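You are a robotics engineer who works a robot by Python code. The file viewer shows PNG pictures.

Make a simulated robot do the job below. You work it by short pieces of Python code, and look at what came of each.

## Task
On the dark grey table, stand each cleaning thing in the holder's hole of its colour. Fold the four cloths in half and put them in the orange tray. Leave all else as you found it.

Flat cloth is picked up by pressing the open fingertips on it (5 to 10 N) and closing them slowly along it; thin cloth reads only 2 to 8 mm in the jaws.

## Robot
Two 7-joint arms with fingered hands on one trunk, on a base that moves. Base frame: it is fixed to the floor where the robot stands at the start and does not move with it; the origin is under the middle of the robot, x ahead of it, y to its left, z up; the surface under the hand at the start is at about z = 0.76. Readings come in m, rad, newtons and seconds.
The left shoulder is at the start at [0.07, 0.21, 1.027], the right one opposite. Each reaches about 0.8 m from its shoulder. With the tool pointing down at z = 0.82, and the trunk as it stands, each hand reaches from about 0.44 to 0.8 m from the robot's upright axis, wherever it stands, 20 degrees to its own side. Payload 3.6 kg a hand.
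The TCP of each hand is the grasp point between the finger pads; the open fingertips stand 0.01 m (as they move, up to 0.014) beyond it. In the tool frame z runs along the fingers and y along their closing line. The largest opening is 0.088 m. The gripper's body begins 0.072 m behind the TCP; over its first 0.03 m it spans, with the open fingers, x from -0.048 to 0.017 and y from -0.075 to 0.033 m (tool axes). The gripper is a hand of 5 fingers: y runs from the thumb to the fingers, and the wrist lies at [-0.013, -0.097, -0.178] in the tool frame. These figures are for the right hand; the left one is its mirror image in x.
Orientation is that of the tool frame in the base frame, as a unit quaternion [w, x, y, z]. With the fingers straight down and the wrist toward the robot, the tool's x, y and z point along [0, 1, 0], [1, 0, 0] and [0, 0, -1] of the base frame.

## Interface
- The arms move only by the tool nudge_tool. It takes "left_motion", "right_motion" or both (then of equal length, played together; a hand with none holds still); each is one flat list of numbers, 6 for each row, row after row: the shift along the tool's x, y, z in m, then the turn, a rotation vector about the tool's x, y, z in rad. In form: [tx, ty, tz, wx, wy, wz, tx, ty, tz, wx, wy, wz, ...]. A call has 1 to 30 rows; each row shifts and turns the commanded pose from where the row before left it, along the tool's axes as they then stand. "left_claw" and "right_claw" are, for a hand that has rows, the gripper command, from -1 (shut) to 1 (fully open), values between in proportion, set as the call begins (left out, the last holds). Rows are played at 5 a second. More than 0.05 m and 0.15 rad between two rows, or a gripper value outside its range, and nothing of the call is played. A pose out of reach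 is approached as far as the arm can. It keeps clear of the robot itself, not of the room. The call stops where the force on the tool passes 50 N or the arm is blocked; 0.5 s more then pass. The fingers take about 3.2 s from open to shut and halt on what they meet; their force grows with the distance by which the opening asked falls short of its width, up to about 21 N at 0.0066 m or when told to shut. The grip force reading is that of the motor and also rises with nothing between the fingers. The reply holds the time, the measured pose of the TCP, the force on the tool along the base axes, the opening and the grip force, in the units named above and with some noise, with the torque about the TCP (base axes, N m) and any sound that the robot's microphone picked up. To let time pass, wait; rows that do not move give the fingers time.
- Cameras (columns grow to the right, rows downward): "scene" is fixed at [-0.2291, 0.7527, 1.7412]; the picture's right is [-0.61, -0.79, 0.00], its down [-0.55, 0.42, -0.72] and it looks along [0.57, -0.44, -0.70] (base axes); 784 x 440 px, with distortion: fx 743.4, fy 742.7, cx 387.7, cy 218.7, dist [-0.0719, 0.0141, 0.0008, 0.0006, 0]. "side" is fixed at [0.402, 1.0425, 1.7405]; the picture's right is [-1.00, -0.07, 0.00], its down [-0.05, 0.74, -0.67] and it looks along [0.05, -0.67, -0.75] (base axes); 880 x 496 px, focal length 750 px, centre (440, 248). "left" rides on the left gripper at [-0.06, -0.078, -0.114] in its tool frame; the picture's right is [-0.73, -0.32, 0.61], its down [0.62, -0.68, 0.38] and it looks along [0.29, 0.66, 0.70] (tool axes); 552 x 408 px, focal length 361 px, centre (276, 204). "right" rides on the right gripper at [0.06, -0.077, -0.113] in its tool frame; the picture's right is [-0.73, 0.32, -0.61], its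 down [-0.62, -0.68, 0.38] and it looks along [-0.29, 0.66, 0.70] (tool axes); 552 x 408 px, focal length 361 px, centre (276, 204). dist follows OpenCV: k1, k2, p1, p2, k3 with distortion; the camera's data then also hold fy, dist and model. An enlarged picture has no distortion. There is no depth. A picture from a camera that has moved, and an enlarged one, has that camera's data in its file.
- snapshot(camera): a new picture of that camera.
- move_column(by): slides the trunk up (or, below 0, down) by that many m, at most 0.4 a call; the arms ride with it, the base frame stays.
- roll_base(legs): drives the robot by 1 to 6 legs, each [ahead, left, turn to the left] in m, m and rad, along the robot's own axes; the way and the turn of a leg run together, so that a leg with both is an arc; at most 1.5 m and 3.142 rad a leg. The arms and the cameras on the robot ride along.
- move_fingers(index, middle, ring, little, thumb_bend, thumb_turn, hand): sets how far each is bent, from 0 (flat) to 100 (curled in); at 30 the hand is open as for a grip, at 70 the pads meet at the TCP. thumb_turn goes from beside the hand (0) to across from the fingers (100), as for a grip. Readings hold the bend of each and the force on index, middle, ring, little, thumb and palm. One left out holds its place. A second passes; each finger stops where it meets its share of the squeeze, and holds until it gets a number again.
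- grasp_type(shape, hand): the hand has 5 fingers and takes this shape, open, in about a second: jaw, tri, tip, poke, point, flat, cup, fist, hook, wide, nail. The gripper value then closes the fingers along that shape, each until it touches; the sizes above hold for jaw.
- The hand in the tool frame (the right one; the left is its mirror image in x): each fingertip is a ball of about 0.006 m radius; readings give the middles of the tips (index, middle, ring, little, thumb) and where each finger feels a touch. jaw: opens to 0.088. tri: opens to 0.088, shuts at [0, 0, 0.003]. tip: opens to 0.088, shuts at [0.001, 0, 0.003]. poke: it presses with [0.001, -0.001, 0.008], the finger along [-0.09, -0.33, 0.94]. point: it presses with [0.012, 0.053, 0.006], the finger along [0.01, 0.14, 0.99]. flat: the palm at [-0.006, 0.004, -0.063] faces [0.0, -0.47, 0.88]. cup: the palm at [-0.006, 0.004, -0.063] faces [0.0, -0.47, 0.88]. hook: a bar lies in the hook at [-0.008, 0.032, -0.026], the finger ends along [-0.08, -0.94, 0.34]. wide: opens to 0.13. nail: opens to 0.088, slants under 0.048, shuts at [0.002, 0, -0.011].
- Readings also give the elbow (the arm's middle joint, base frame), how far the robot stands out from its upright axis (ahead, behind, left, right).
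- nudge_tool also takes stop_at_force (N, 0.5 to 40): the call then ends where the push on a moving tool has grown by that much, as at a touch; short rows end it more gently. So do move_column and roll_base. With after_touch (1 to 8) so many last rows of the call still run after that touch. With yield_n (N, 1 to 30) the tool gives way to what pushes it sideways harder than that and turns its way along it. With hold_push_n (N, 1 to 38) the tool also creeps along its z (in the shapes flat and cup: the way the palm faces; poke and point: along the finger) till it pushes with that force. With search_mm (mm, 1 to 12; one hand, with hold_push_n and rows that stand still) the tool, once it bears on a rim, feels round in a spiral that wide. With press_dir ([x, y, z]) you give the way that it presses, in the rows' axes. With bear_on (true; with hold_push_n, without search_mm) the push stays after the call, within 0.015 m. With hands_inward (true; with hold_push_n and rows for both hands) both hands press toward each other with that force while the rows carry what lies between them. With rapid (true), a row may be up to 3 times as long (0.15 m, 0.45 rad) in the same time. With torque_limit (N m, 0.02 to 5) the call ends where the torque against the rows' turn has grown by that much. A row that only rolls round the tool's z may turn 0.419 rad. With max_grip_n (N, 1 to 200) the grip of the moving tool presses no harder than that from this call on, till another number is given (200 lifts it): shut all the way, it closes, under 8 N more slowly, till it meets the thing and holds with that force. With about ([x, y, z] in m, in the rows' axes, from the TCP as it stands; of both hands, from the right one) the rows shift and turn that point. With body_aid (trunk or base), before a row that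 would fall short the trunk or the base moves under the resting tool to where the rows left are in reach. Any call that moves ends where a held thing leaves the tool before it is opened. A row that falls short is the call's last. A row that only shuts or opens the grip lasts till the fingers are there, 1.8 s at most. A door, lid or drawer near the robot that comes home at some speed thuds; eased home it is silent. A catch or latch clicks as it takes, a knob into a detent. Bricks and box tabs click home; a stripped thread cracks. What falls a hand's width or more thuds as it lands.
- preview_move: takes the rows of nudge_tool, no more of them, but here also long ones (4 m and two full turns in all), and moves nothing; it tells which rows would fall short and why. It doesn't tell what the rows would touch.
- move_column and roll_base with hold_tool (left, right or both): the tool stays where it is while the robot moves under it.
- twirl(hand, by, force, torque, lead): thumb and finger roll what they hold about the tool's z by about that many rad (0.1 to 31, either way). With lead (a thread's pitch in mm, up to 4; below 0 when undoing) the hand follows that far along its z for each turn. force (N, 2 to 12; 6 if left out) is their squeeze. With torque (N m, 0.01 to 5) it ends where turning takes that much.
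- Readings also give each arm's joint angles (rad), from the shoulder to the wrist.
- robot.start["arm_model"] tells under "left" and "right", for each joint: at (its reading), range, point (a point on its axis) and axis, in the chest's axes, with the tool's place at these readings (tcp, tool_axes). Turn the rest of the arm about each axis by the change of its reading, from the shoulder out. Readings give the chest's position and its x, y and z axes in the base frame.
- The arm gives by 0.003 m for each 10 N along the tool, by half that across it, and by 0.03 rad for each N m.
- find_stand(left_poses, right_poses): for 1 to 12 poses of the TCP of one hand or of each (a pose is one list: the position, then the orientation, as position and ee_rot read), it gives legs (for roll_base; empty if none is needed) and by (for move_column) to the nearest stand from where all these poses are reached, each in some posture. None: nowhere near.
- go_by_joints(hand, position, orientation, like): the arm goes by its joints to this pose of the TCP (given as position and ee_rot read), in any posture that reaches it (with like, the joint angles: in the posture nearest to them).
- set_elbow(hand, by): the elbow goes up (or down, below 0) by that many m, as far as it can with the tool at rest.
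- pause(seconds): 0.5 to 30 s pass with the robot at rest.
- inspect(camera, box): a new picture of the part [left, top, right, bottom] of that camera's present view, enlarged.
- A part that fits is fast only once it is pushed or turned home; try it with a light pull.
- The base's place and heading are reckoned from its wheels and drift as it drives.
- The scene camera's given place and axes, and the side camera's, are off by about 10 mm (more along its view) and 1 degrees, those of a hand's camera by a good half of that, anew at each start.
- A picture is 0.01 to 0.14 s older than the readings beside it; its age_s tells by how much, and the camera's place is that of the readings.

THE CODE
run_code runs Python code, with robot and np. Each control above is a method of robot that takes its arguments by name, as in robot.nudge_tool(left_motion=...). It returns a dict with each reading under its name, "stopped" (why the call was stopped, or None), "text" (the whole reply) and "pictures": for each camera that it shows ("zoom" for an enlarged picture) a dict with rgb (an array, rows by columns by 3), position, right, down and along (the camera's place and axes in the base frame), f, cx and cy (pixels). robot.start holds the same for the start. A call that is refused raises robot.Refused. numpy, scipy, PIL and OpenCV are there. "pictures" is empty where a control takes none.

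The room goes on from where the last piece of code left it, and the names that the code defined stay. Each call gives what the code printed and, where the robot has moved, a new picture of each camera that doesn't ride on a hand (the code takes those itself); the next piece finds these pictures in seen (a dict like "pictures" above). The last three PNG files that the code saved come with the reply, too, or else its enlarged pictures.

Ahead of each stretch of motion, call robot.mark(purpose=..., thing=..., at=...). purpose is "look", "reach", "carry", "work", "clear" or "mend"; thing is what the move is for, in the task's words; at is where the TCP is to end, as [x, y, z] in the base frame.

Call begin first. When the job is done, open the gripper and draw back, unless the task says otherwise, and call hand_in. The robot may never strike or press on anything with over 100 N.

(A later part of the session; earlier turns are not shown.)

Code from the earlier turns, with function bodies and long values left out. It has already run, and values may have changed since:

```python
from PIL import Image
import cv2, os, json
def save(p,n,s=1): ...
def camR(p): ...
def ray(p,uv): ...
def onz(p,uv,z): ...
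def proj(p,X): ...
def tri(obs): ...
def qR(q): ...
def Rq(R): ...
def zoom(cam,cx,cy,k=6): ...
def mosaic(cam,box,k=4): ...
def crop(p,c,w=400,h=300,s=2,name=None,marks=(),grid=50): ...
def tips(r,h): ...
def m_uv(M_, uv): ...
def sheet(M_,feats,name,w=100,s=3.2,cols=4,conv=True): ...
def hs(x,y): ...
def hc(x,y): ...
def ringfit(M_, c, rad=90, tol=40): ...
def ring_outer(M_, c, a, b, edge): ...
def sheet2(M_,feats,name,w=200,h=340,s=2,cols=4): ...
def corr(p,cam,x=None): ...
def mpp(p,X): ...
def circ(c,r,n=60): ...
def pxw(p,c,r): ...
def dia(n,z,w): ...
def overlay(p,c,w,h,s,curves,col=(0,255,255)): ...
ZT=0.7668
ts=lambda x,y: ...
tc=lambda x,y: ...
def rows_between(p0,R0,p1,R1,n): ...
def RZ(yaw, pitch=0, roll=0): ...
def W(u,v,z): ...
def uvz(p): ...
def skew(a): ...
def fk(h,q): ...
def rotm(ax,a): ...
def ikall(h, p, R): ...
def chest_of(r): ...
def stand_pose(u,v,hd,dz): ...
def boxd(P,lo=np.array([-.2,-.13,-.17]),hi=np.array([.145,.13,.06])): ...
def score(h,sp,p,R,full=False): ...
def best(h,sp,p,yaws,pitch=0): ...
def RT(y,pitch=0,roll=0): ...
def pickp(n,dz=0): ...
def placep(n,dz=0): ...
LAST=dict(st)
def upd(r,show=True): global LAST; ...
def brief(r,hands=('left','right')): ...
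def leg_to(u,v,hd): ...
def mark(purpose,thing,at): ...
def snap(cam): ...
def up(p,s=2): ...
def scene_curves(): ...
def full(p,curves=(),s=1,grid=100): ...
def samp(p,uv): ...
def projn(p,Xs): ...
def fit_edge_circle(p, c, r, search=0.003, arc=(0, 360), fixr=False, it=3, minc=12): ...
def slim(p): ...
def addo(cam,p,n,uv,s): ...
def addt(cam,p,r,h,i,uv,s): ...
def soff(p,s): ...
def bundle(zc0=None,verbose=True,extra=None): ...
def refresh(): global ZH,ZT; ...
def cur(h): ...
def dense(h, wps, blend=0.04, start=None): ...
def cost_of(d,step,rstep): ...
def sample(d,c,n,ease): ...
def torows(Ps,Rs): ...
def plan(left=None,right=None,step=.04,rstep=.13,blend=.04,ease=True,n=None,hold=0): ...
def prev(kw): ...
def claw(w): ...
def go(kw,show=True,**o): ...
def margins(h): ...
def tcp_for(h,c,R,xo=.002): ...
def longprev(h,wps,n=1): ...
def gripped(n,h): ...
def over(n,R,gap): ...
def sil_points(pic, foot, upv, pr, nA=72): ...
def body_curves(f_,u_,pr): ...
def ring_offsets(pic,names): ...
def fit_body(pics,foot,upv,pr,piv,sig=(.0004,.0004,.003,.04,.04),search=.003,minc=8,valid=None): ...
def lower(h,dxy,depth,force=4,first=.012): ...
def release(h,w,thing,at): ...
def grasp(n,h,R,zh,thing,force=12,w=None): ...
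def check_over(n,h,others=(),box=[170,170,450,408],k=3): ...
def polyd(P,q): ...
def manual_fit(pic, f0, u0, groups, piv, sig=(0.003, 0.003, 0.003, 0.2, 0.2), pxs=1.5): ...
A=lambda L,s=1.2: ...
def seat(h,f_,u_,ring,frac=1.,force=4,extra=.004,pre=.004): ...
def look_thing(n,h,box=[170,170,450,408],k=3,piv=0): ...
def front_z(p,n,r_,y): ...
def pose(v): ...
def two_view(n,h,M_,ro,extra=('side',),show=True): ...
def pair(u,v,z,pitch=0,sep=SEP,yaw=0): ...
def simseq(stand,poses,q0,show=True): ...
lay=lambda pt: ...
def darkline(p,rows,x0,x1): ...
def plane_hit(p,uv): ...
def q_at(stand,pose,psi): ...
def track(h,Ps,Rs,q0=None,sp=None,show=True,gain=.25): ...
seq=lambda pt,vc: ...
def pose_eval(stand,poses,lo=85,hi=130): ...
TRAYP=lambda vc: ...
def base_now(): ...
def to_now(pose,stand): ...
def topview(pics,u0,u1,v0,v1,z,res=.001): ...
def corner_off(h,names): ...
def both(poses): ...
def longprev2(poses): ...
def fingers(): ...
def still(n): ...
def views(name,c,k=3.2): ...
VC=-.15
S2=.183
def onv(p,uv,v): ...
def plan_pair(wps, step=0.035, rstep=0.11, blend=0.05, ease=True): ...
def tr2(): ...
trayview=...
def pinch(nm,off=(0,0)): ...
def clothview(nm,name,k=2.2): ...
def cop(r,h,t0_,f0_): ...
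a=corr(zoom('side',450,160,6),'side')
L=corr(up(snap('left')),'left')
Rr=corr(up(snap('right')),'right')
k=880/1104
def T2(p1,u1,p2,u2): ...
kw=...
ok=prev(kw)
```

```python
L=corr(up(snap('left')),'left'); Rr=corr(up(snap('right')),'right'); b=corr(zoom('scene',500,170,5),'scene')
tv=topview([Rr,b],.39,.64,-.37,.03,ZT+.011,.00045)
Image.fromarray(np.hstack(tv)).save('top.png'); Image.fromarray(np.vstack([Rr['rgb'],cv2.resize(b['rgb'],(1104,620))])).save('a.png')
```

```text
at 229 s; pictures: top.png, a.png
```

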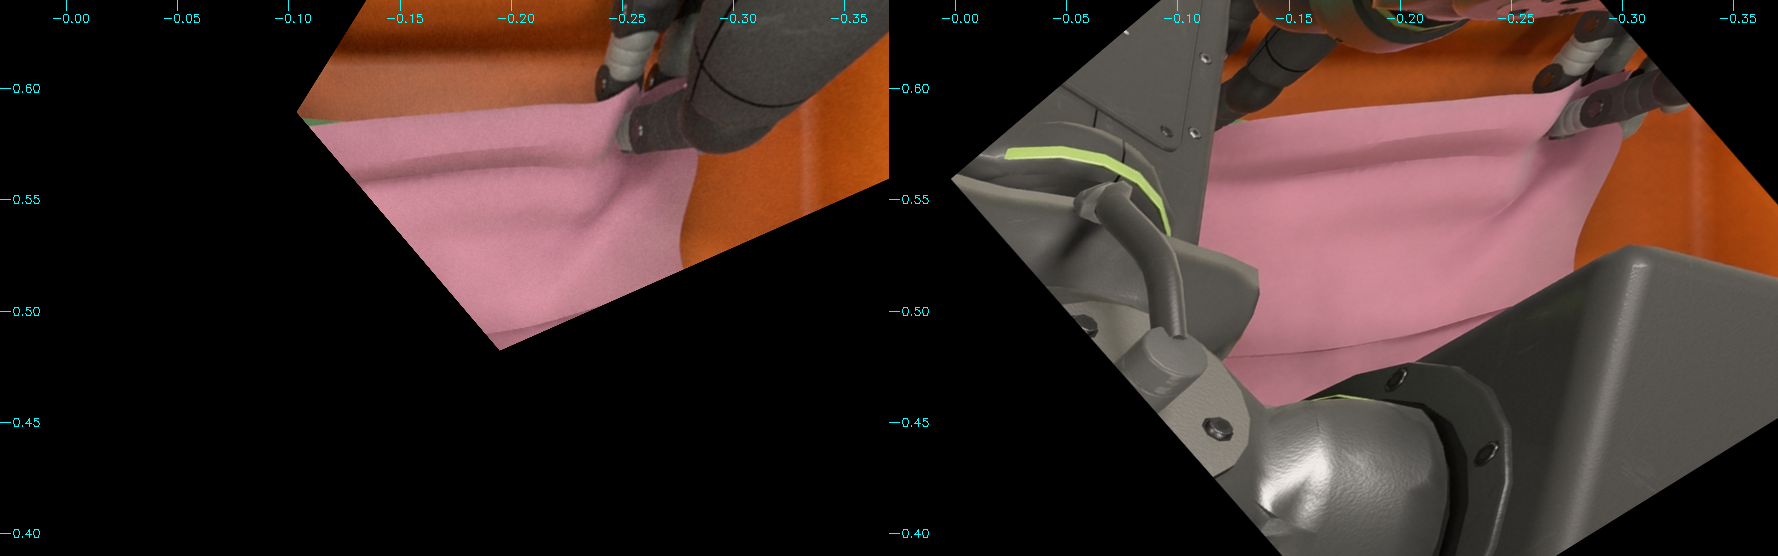

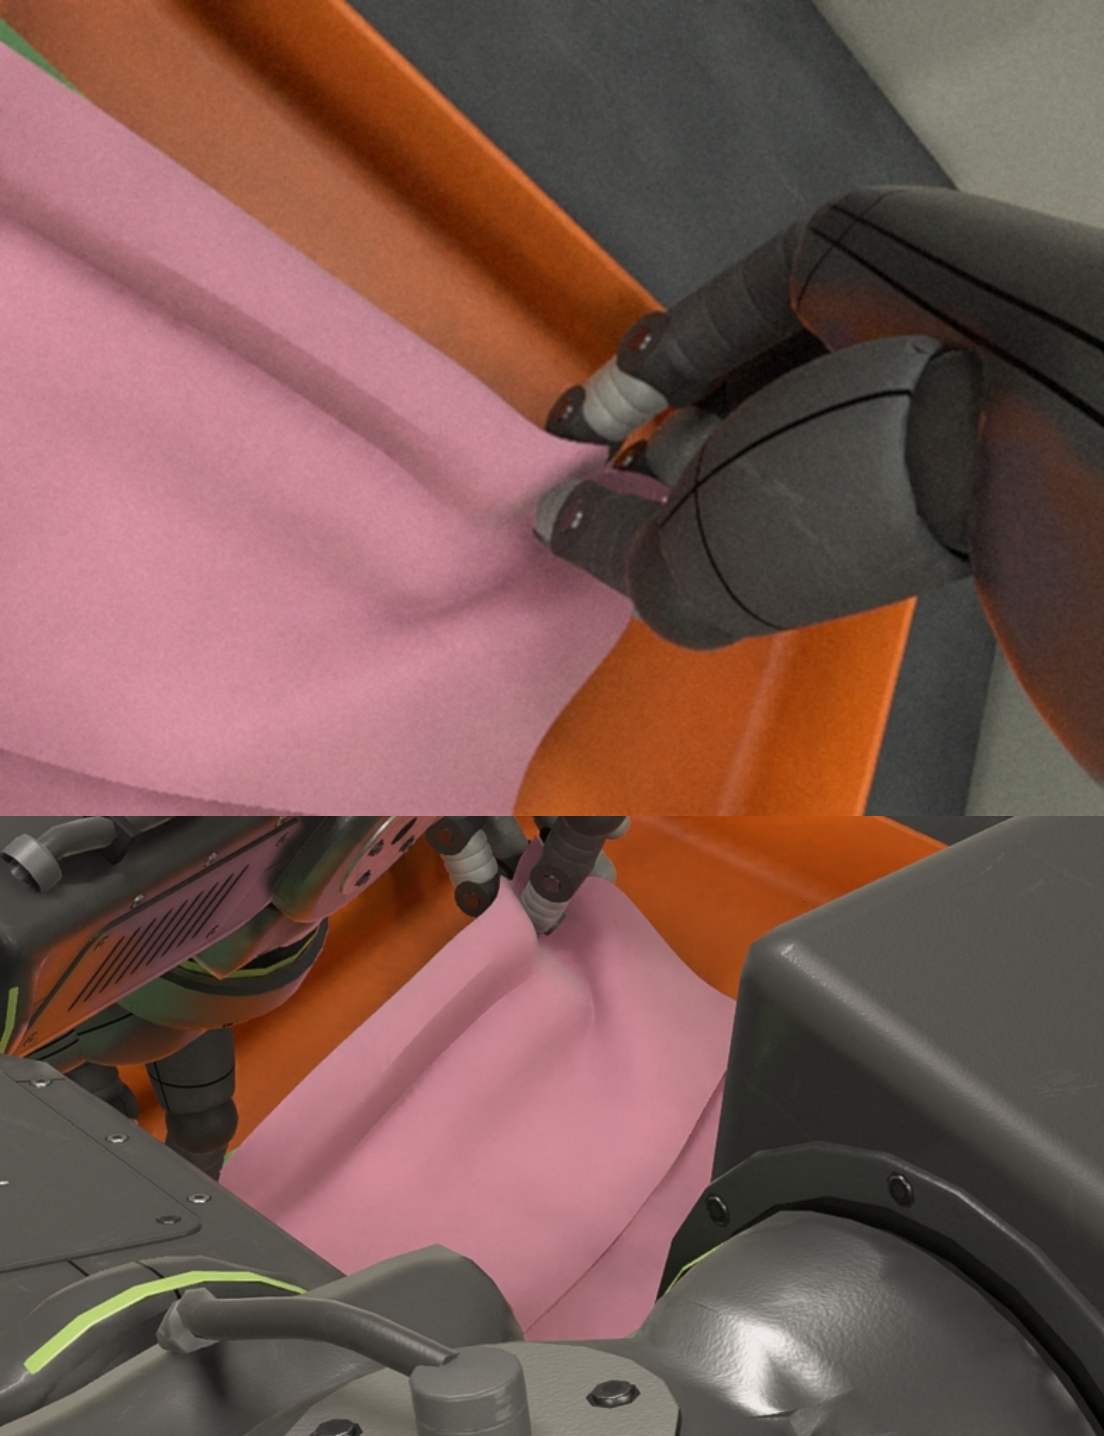

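```python
R14=RT(0,-14); vl,vr=VC+.0912,VC-.0912
mark('mend','pink cloth',W(.495,VC,.868))
kw=plan(left=[(W(.538,vl,.842),R14),(W(.503,vl,.870),R14)],right=[(W(.535,vr,.842),R14),(W(.485,vr,.866),R14)],step=.016,blend=.02)
ok=prev(kw); tr2()
if ok:
    go(kw); views('b.png',W(.50,VC,.80),3.2)
    L=corr(up(snap('left')),'left'); Rr=corr(up(snap('right')),'right')
    Image.fromarray(np.hstack(topview([L,Rr],.39,.64,-.37,.03,ZT+.009,.00045))).save('top.png')
```

```text
preview 9 rows: ['every row is in reach']
left q [ 1.51 -0.04 -1.91  1.44  1.14 -1.31  1.85] err 0.0000 margin 0.08 elbow min [0.45 0.22 1.09] max [0.47 0.23 1.17]
right q [ 1.49  1.08 -1.88  1.79 -1.95  0.87 -2.51] err 0.0000 margin 0.36 elbow min [ 0.18 -0.36  1.15] max [ 0.27 -0.31  1.17]
t 231.0 stopped: None
  > left joints allow a turn about the tool's z of: [2.443, -0.698]
  > right joints allow a turn about the tool's z of: [1.745, -0.175]
  left uvz [ 0.5033 -0.0581  0.8697] yaw 0.1 tilt 13.9 F [0.6, -0.1, -1.1] w 0.0 g 21.1 q [1.47, -0.02, -1.86, 1.45, 1.09, -1.36, 1.84] elb [0.466 0.237 1.153]
  right uvz [ 0.4844 -0.2413  0.8662] yaw 0.1 tilt 13.9 F [0.8, 0.0, -0.2] w 0.0018 g 20.9 q [1.69, 1.04, -2.14, 1.8, -1.9, 0.77, -2.46] elb [ 0.19  -0.353  1.197]
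at 236 s; pictures: scene, side, b.png, top.png
```

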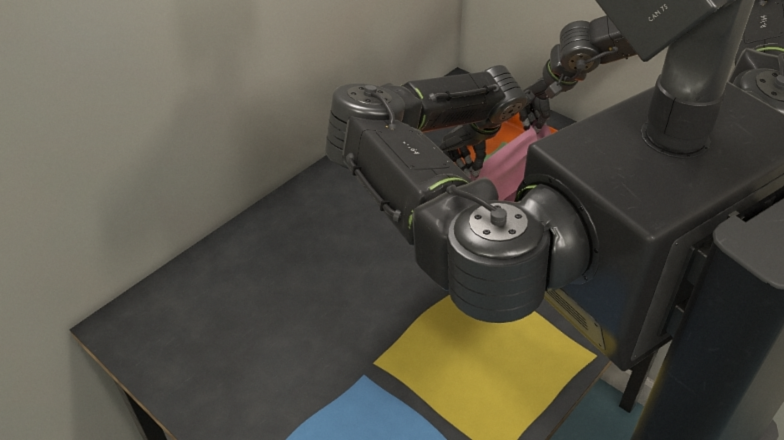

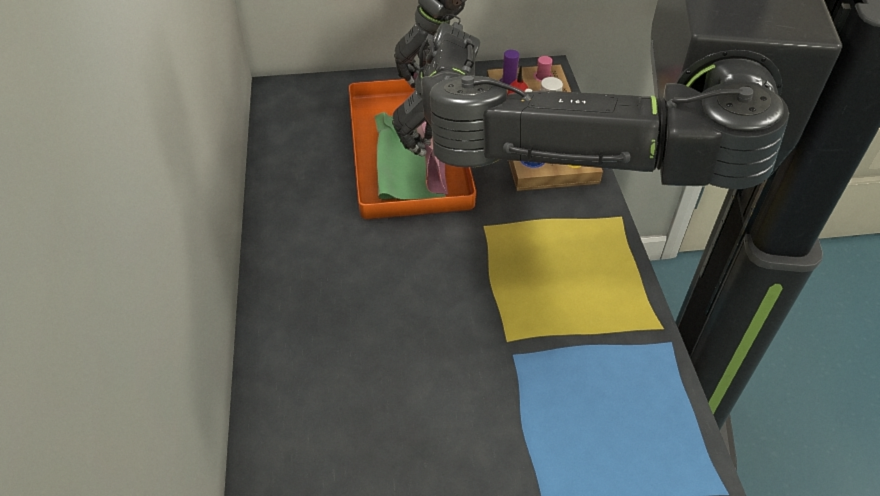

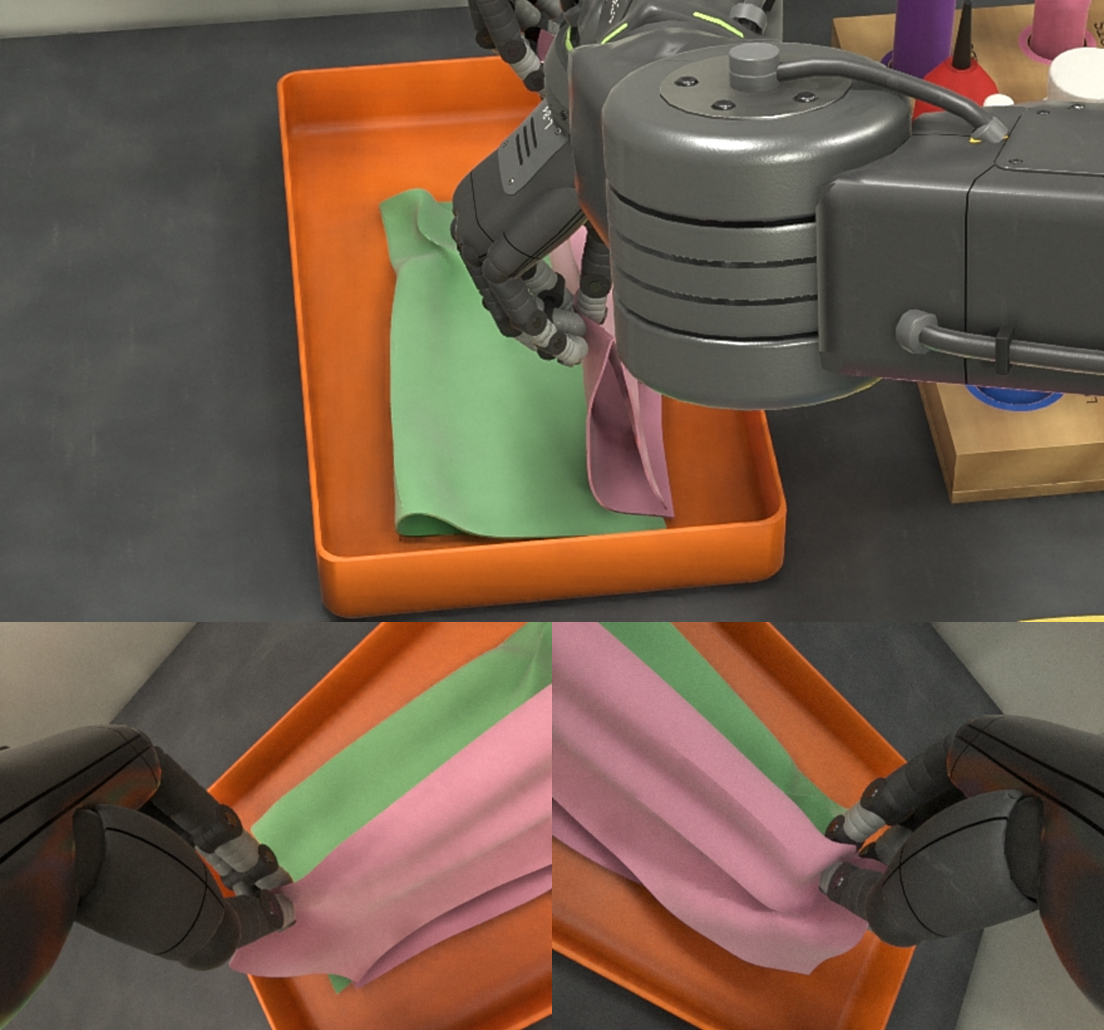

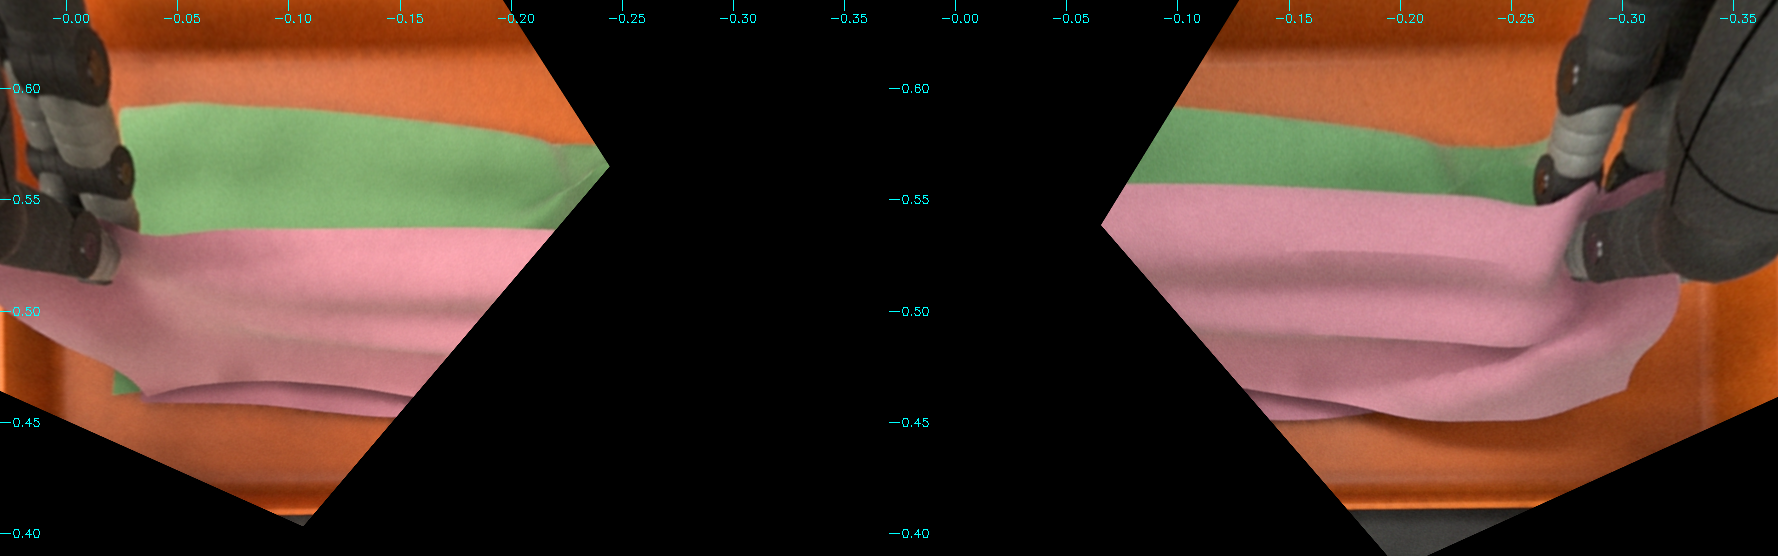

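```python
mark('carry','pink cloth',W(.541,VC,.803))
kw=plan(left=[(W(.529,vl,.842),R14),(W(.559,vl,.803),R14)],right=[(W(.491,vr,.846),R14),(W(.508,vr,.826),R14),(W(.525,vr,.803),R14)],step=.013,blend=.012)
ok=prev(kw); tr2()
if ok:
    go(kw); views('b.png',W(.52,VC,.79),3.2)
    Rr=corr(up(snap('right')),'right'); b=corr(zoom('scene',500,170,4),'scene'); a=corr(zoom('side',412,148,3.3),'side'); L=corr(up(snap('left')),'left')
    tv=topview([L,Rr,a,b],.39,.64,-.37,.03,ZT+.011,.00045); Image.fromarray(np.vstack([np.hstack(tv[:2]),np.hstack(tv[2:])])).save('top.png')
```

```text
preview 9 rows: ['every row is in reach']
left q [ 1.35 -0.09 -1.92  1.09  1.08 -1.17  1.64] err 0.0000 margin 0.11 elbow min [0.45 0.22 1.11] max [0.47 0.23 1.16]
right q [ 1.37  0.89 -1.89  1.51 -1.93  0.73 -2.56] err 0.0000 margin 0.44 elbow min [ 0.19 -0.36  1.14] max [ 0.23 -0.33  1.19]
t 238.1 stopped: None
  > left joints allow a turn about the tool's z of: [1.745, -0.524]
  > right joints allow a turn about the tool's z of: [1.047, -0.175]
  left uvz [ 0.5584 -0.0595  0.8032] yaw -0.0 tilt 13.9 F [0.7, -0.5, -0.2] w 0.0 g 21.5 q [1.23, -0.06, -1.73, 1.1, 0.9, -1.28, 1.58] elb [0.445 0.23  1.085]
  right uvz [ 0.5253 -0.2416  0.8027] yaw 0.1 tilt 14.0 F [0.4, 0.5, 0.4] w 0.0018 g 20.7 q [1.52, 0.85, -2.14, 1.52, -1.86, 0.62, -2.5] elb [ 0.241 -0.326  1.166]
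at 238 s; pictures: scene, side, b.png, top.png
```

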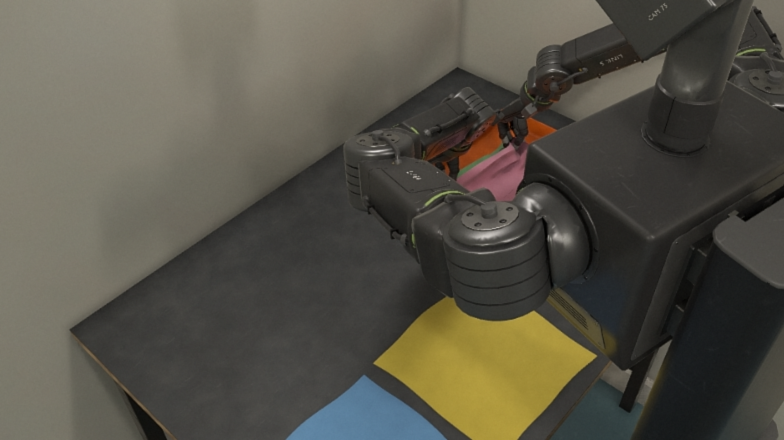

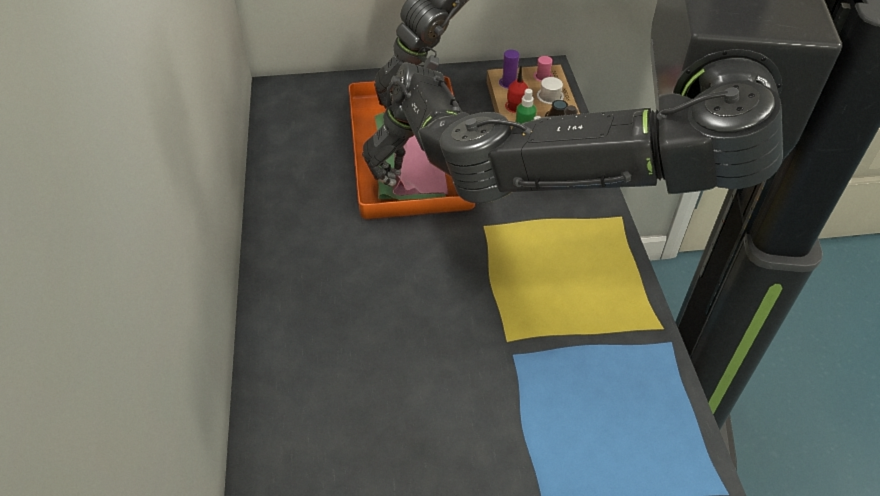

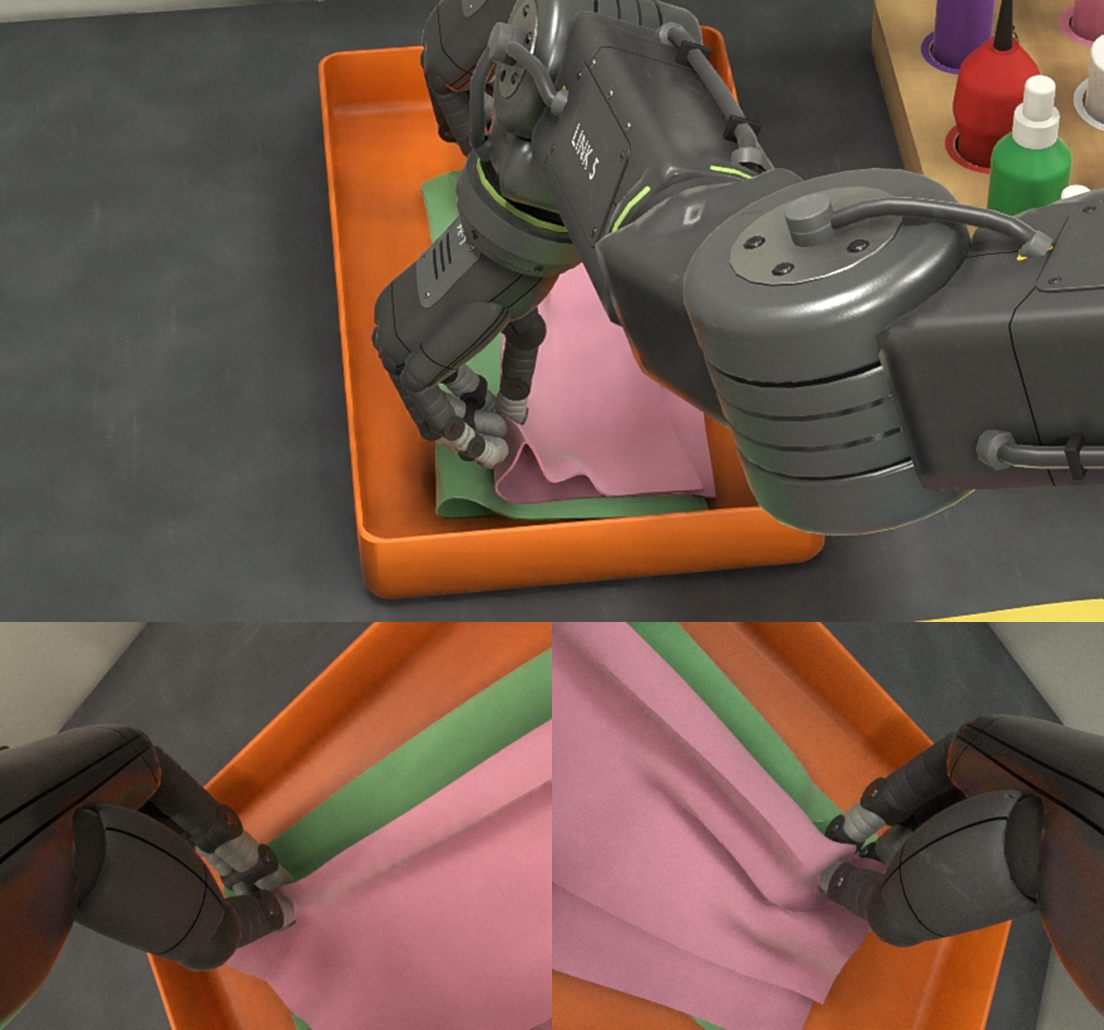

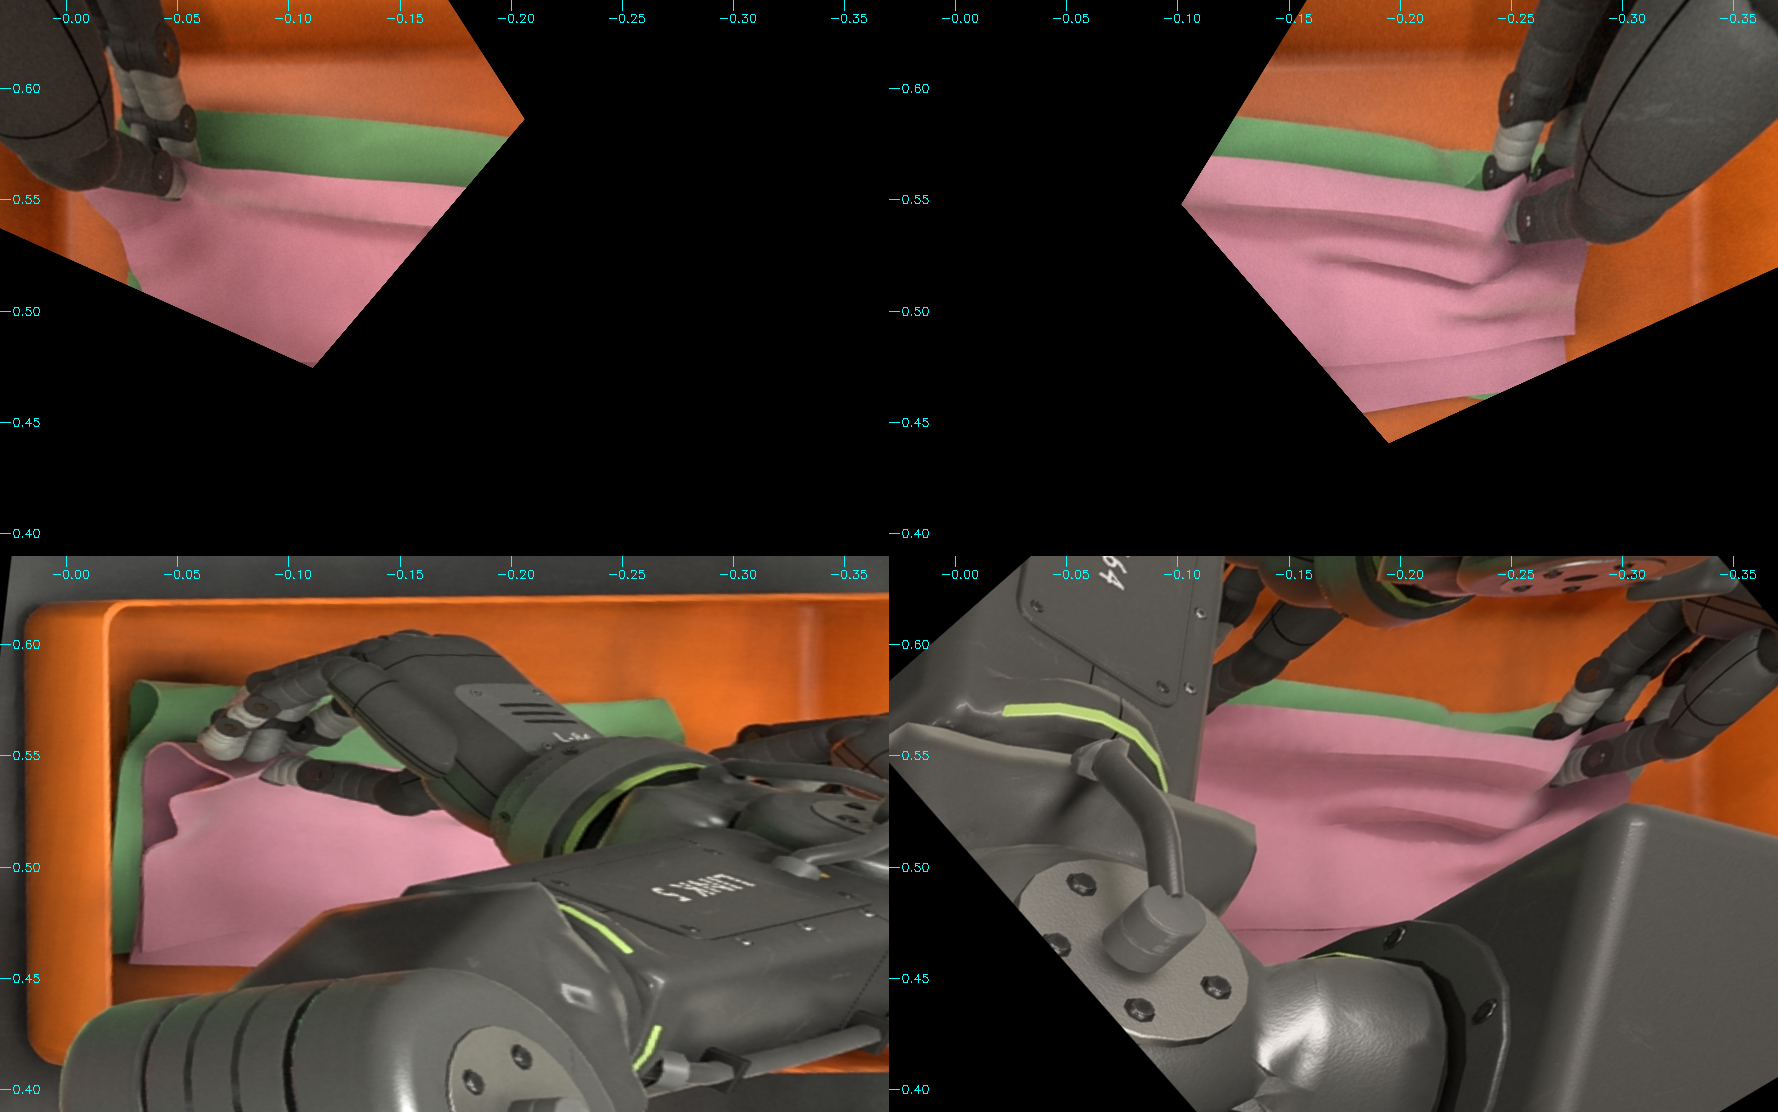

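```python
kw=plan(left=[(W(.565,vl,.799),R14)],right=[(W(.541,vr,.798),R14)],step=.008)
go(kw,show=False)
mark('clear','pink cloth',W(.555,VC+.01,.875))
go(still(1),left_claw=claw(.03),right_claw=claw(.03),show=False)
kw=plan(left=[(W(.572,vl,.83),R14),(W(.56,vl+.012,.885),RT(0,-10))],right=[(W(.552,vr,.83),R14),(W(.556,vr+.008,.885),RT(0,-10))],step=.025,blend=.02)
ok=prev(kw)
if ok:
    go(kw); views('b.png',W(.52,VC,.79),3.2)
    Rr=corr(up(snap('right')),'right'); b=corr(zoom('scene',500,170,4),'scene'); a=corr(zoom('side',412,148,3.3),'side'); L=corr(up(snap('left')),'left')
    tv=topview([L,Rr,a,b],.39,.64,-.37,.03,ZT+.011,.00045); Image.fromarray(np.vstack([np.hstack(tv[:2]),np.hstack(tv[2:])])).save('top.png')
```

```text
preview 6 rows: ['every row is in reach']
t 243.7 stopped: None
  > left joints allow a turn about the tool's z of: [2.269, -0.698]
  > right joints allow a turn about the tool's z of: [1.745, -0.175]
  left uvz [ 0.56   -0.0469  0.8846] yaw -0.4 tilt 10.2 F [0.9, -0.4, -0.7] w 0.0276 g 0.2 q [1.52, 0.01, -1.88, 1.36, 1.09, -1.3, 1.74] elb [0.471 0.247 1.168]
  right uvz [ 0.5554 -0.2337  0.8849] yaw 0.2 tilt 10.2 F [0.6, -0.5, -0.3] w 0.0309 g 0.0 q [1.67, 0.88, -2.08, 1.58, -1.8, 0.73, -2.53] elb [ 0.236 -0.33   1.2  ]
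at 244 s; pictures: scene, side, b.png, top.png
```

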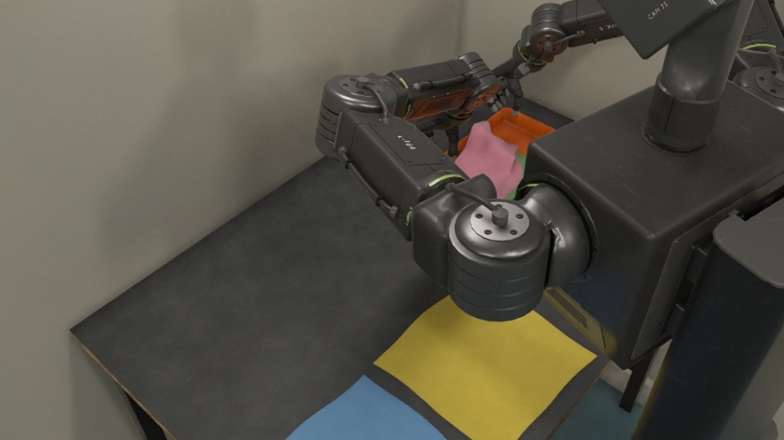

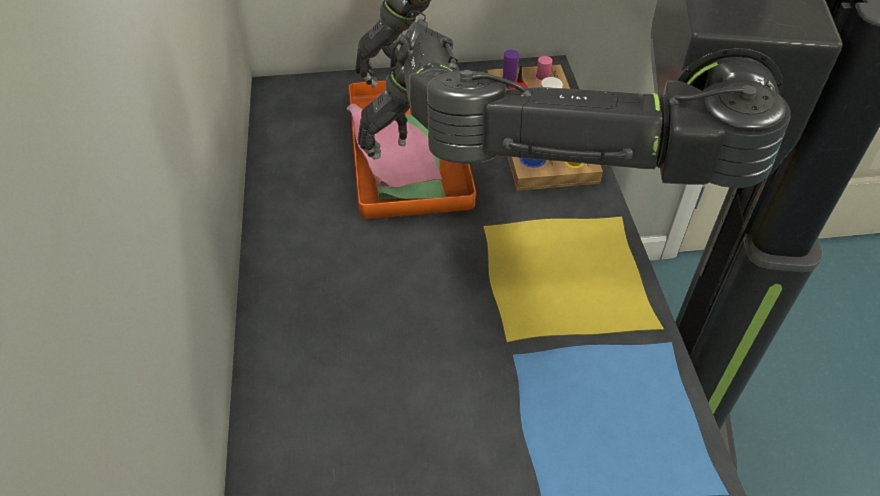

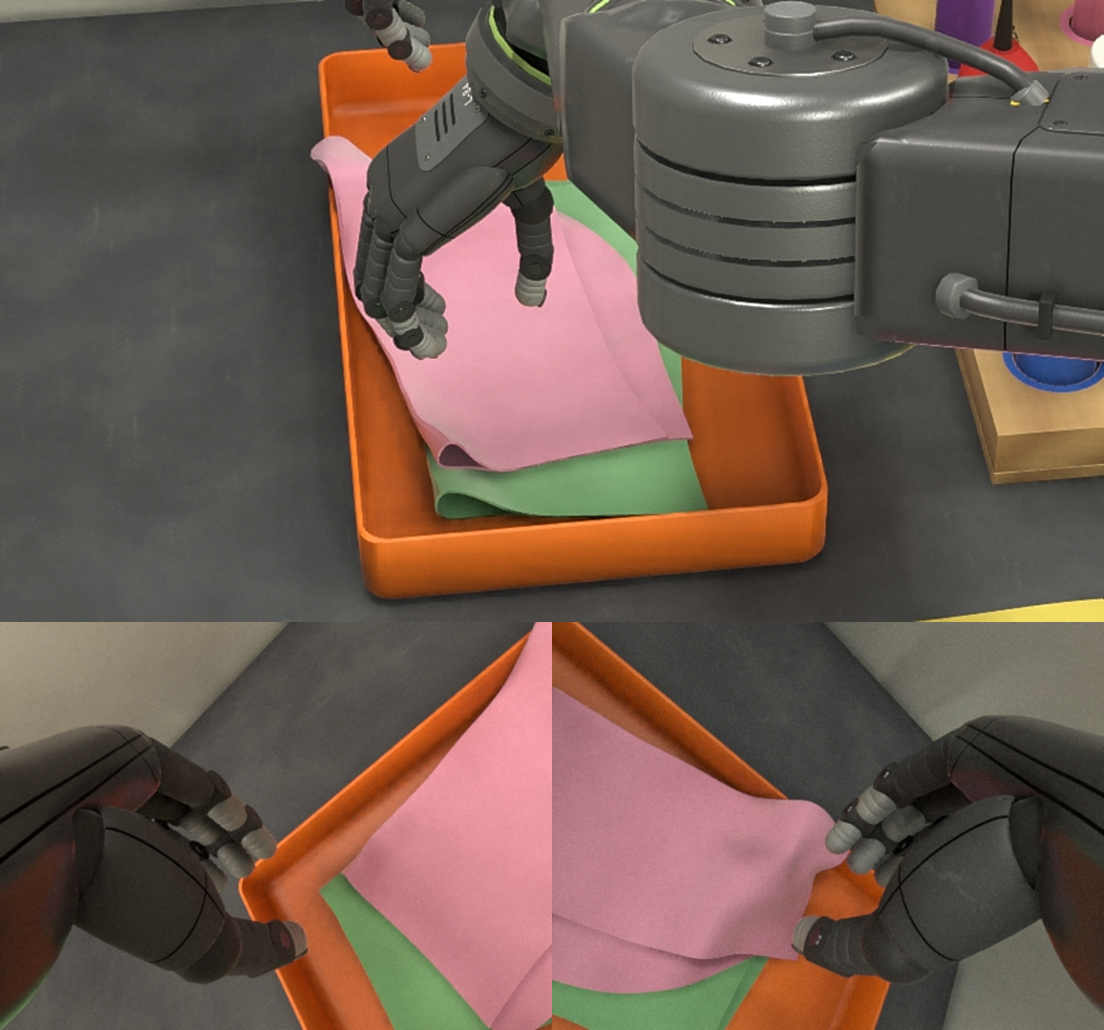

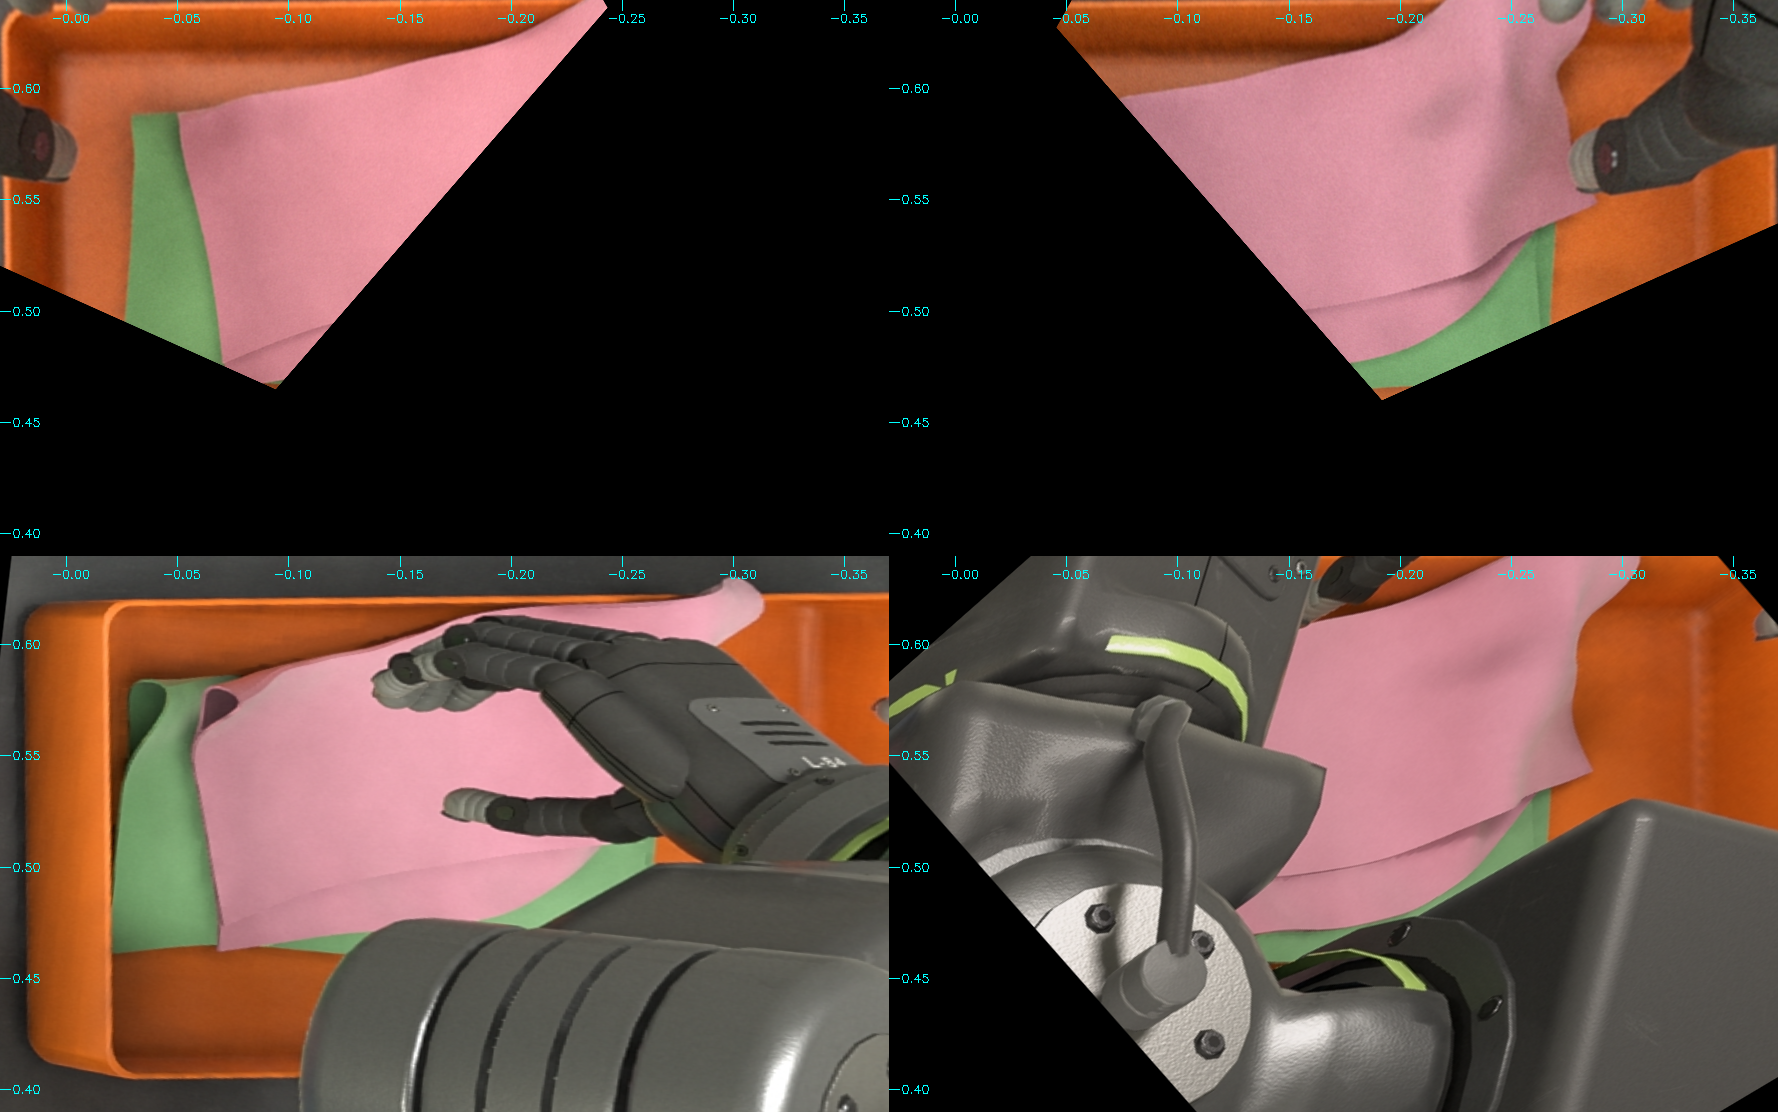

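```python
Rr=corr(up(snap('right')),'right'); L=corr(up(snap('left')),'left'); b=corr(zoom('scene',495,155,6),'scene'); a=corr(zoom('side',390,140,6),'side')
Image.fromarray(Rr['rgb']).save('a.png'); Image.fromarray(np.vstack([cv2.resize(b['rgb'],(1320,741),interpolation=cv2.INTER_CUBIC),cv2.resize(a['rgb'],(1320,744),interpolation=cv2.INTER_CUBIC)])).save('b.png'); Image.fromarray(L['rgb']).save('c.png')
print(LAST['time'])
```

```text
243.7
at 244 s; pictures: a.png, b.png, c.png
```

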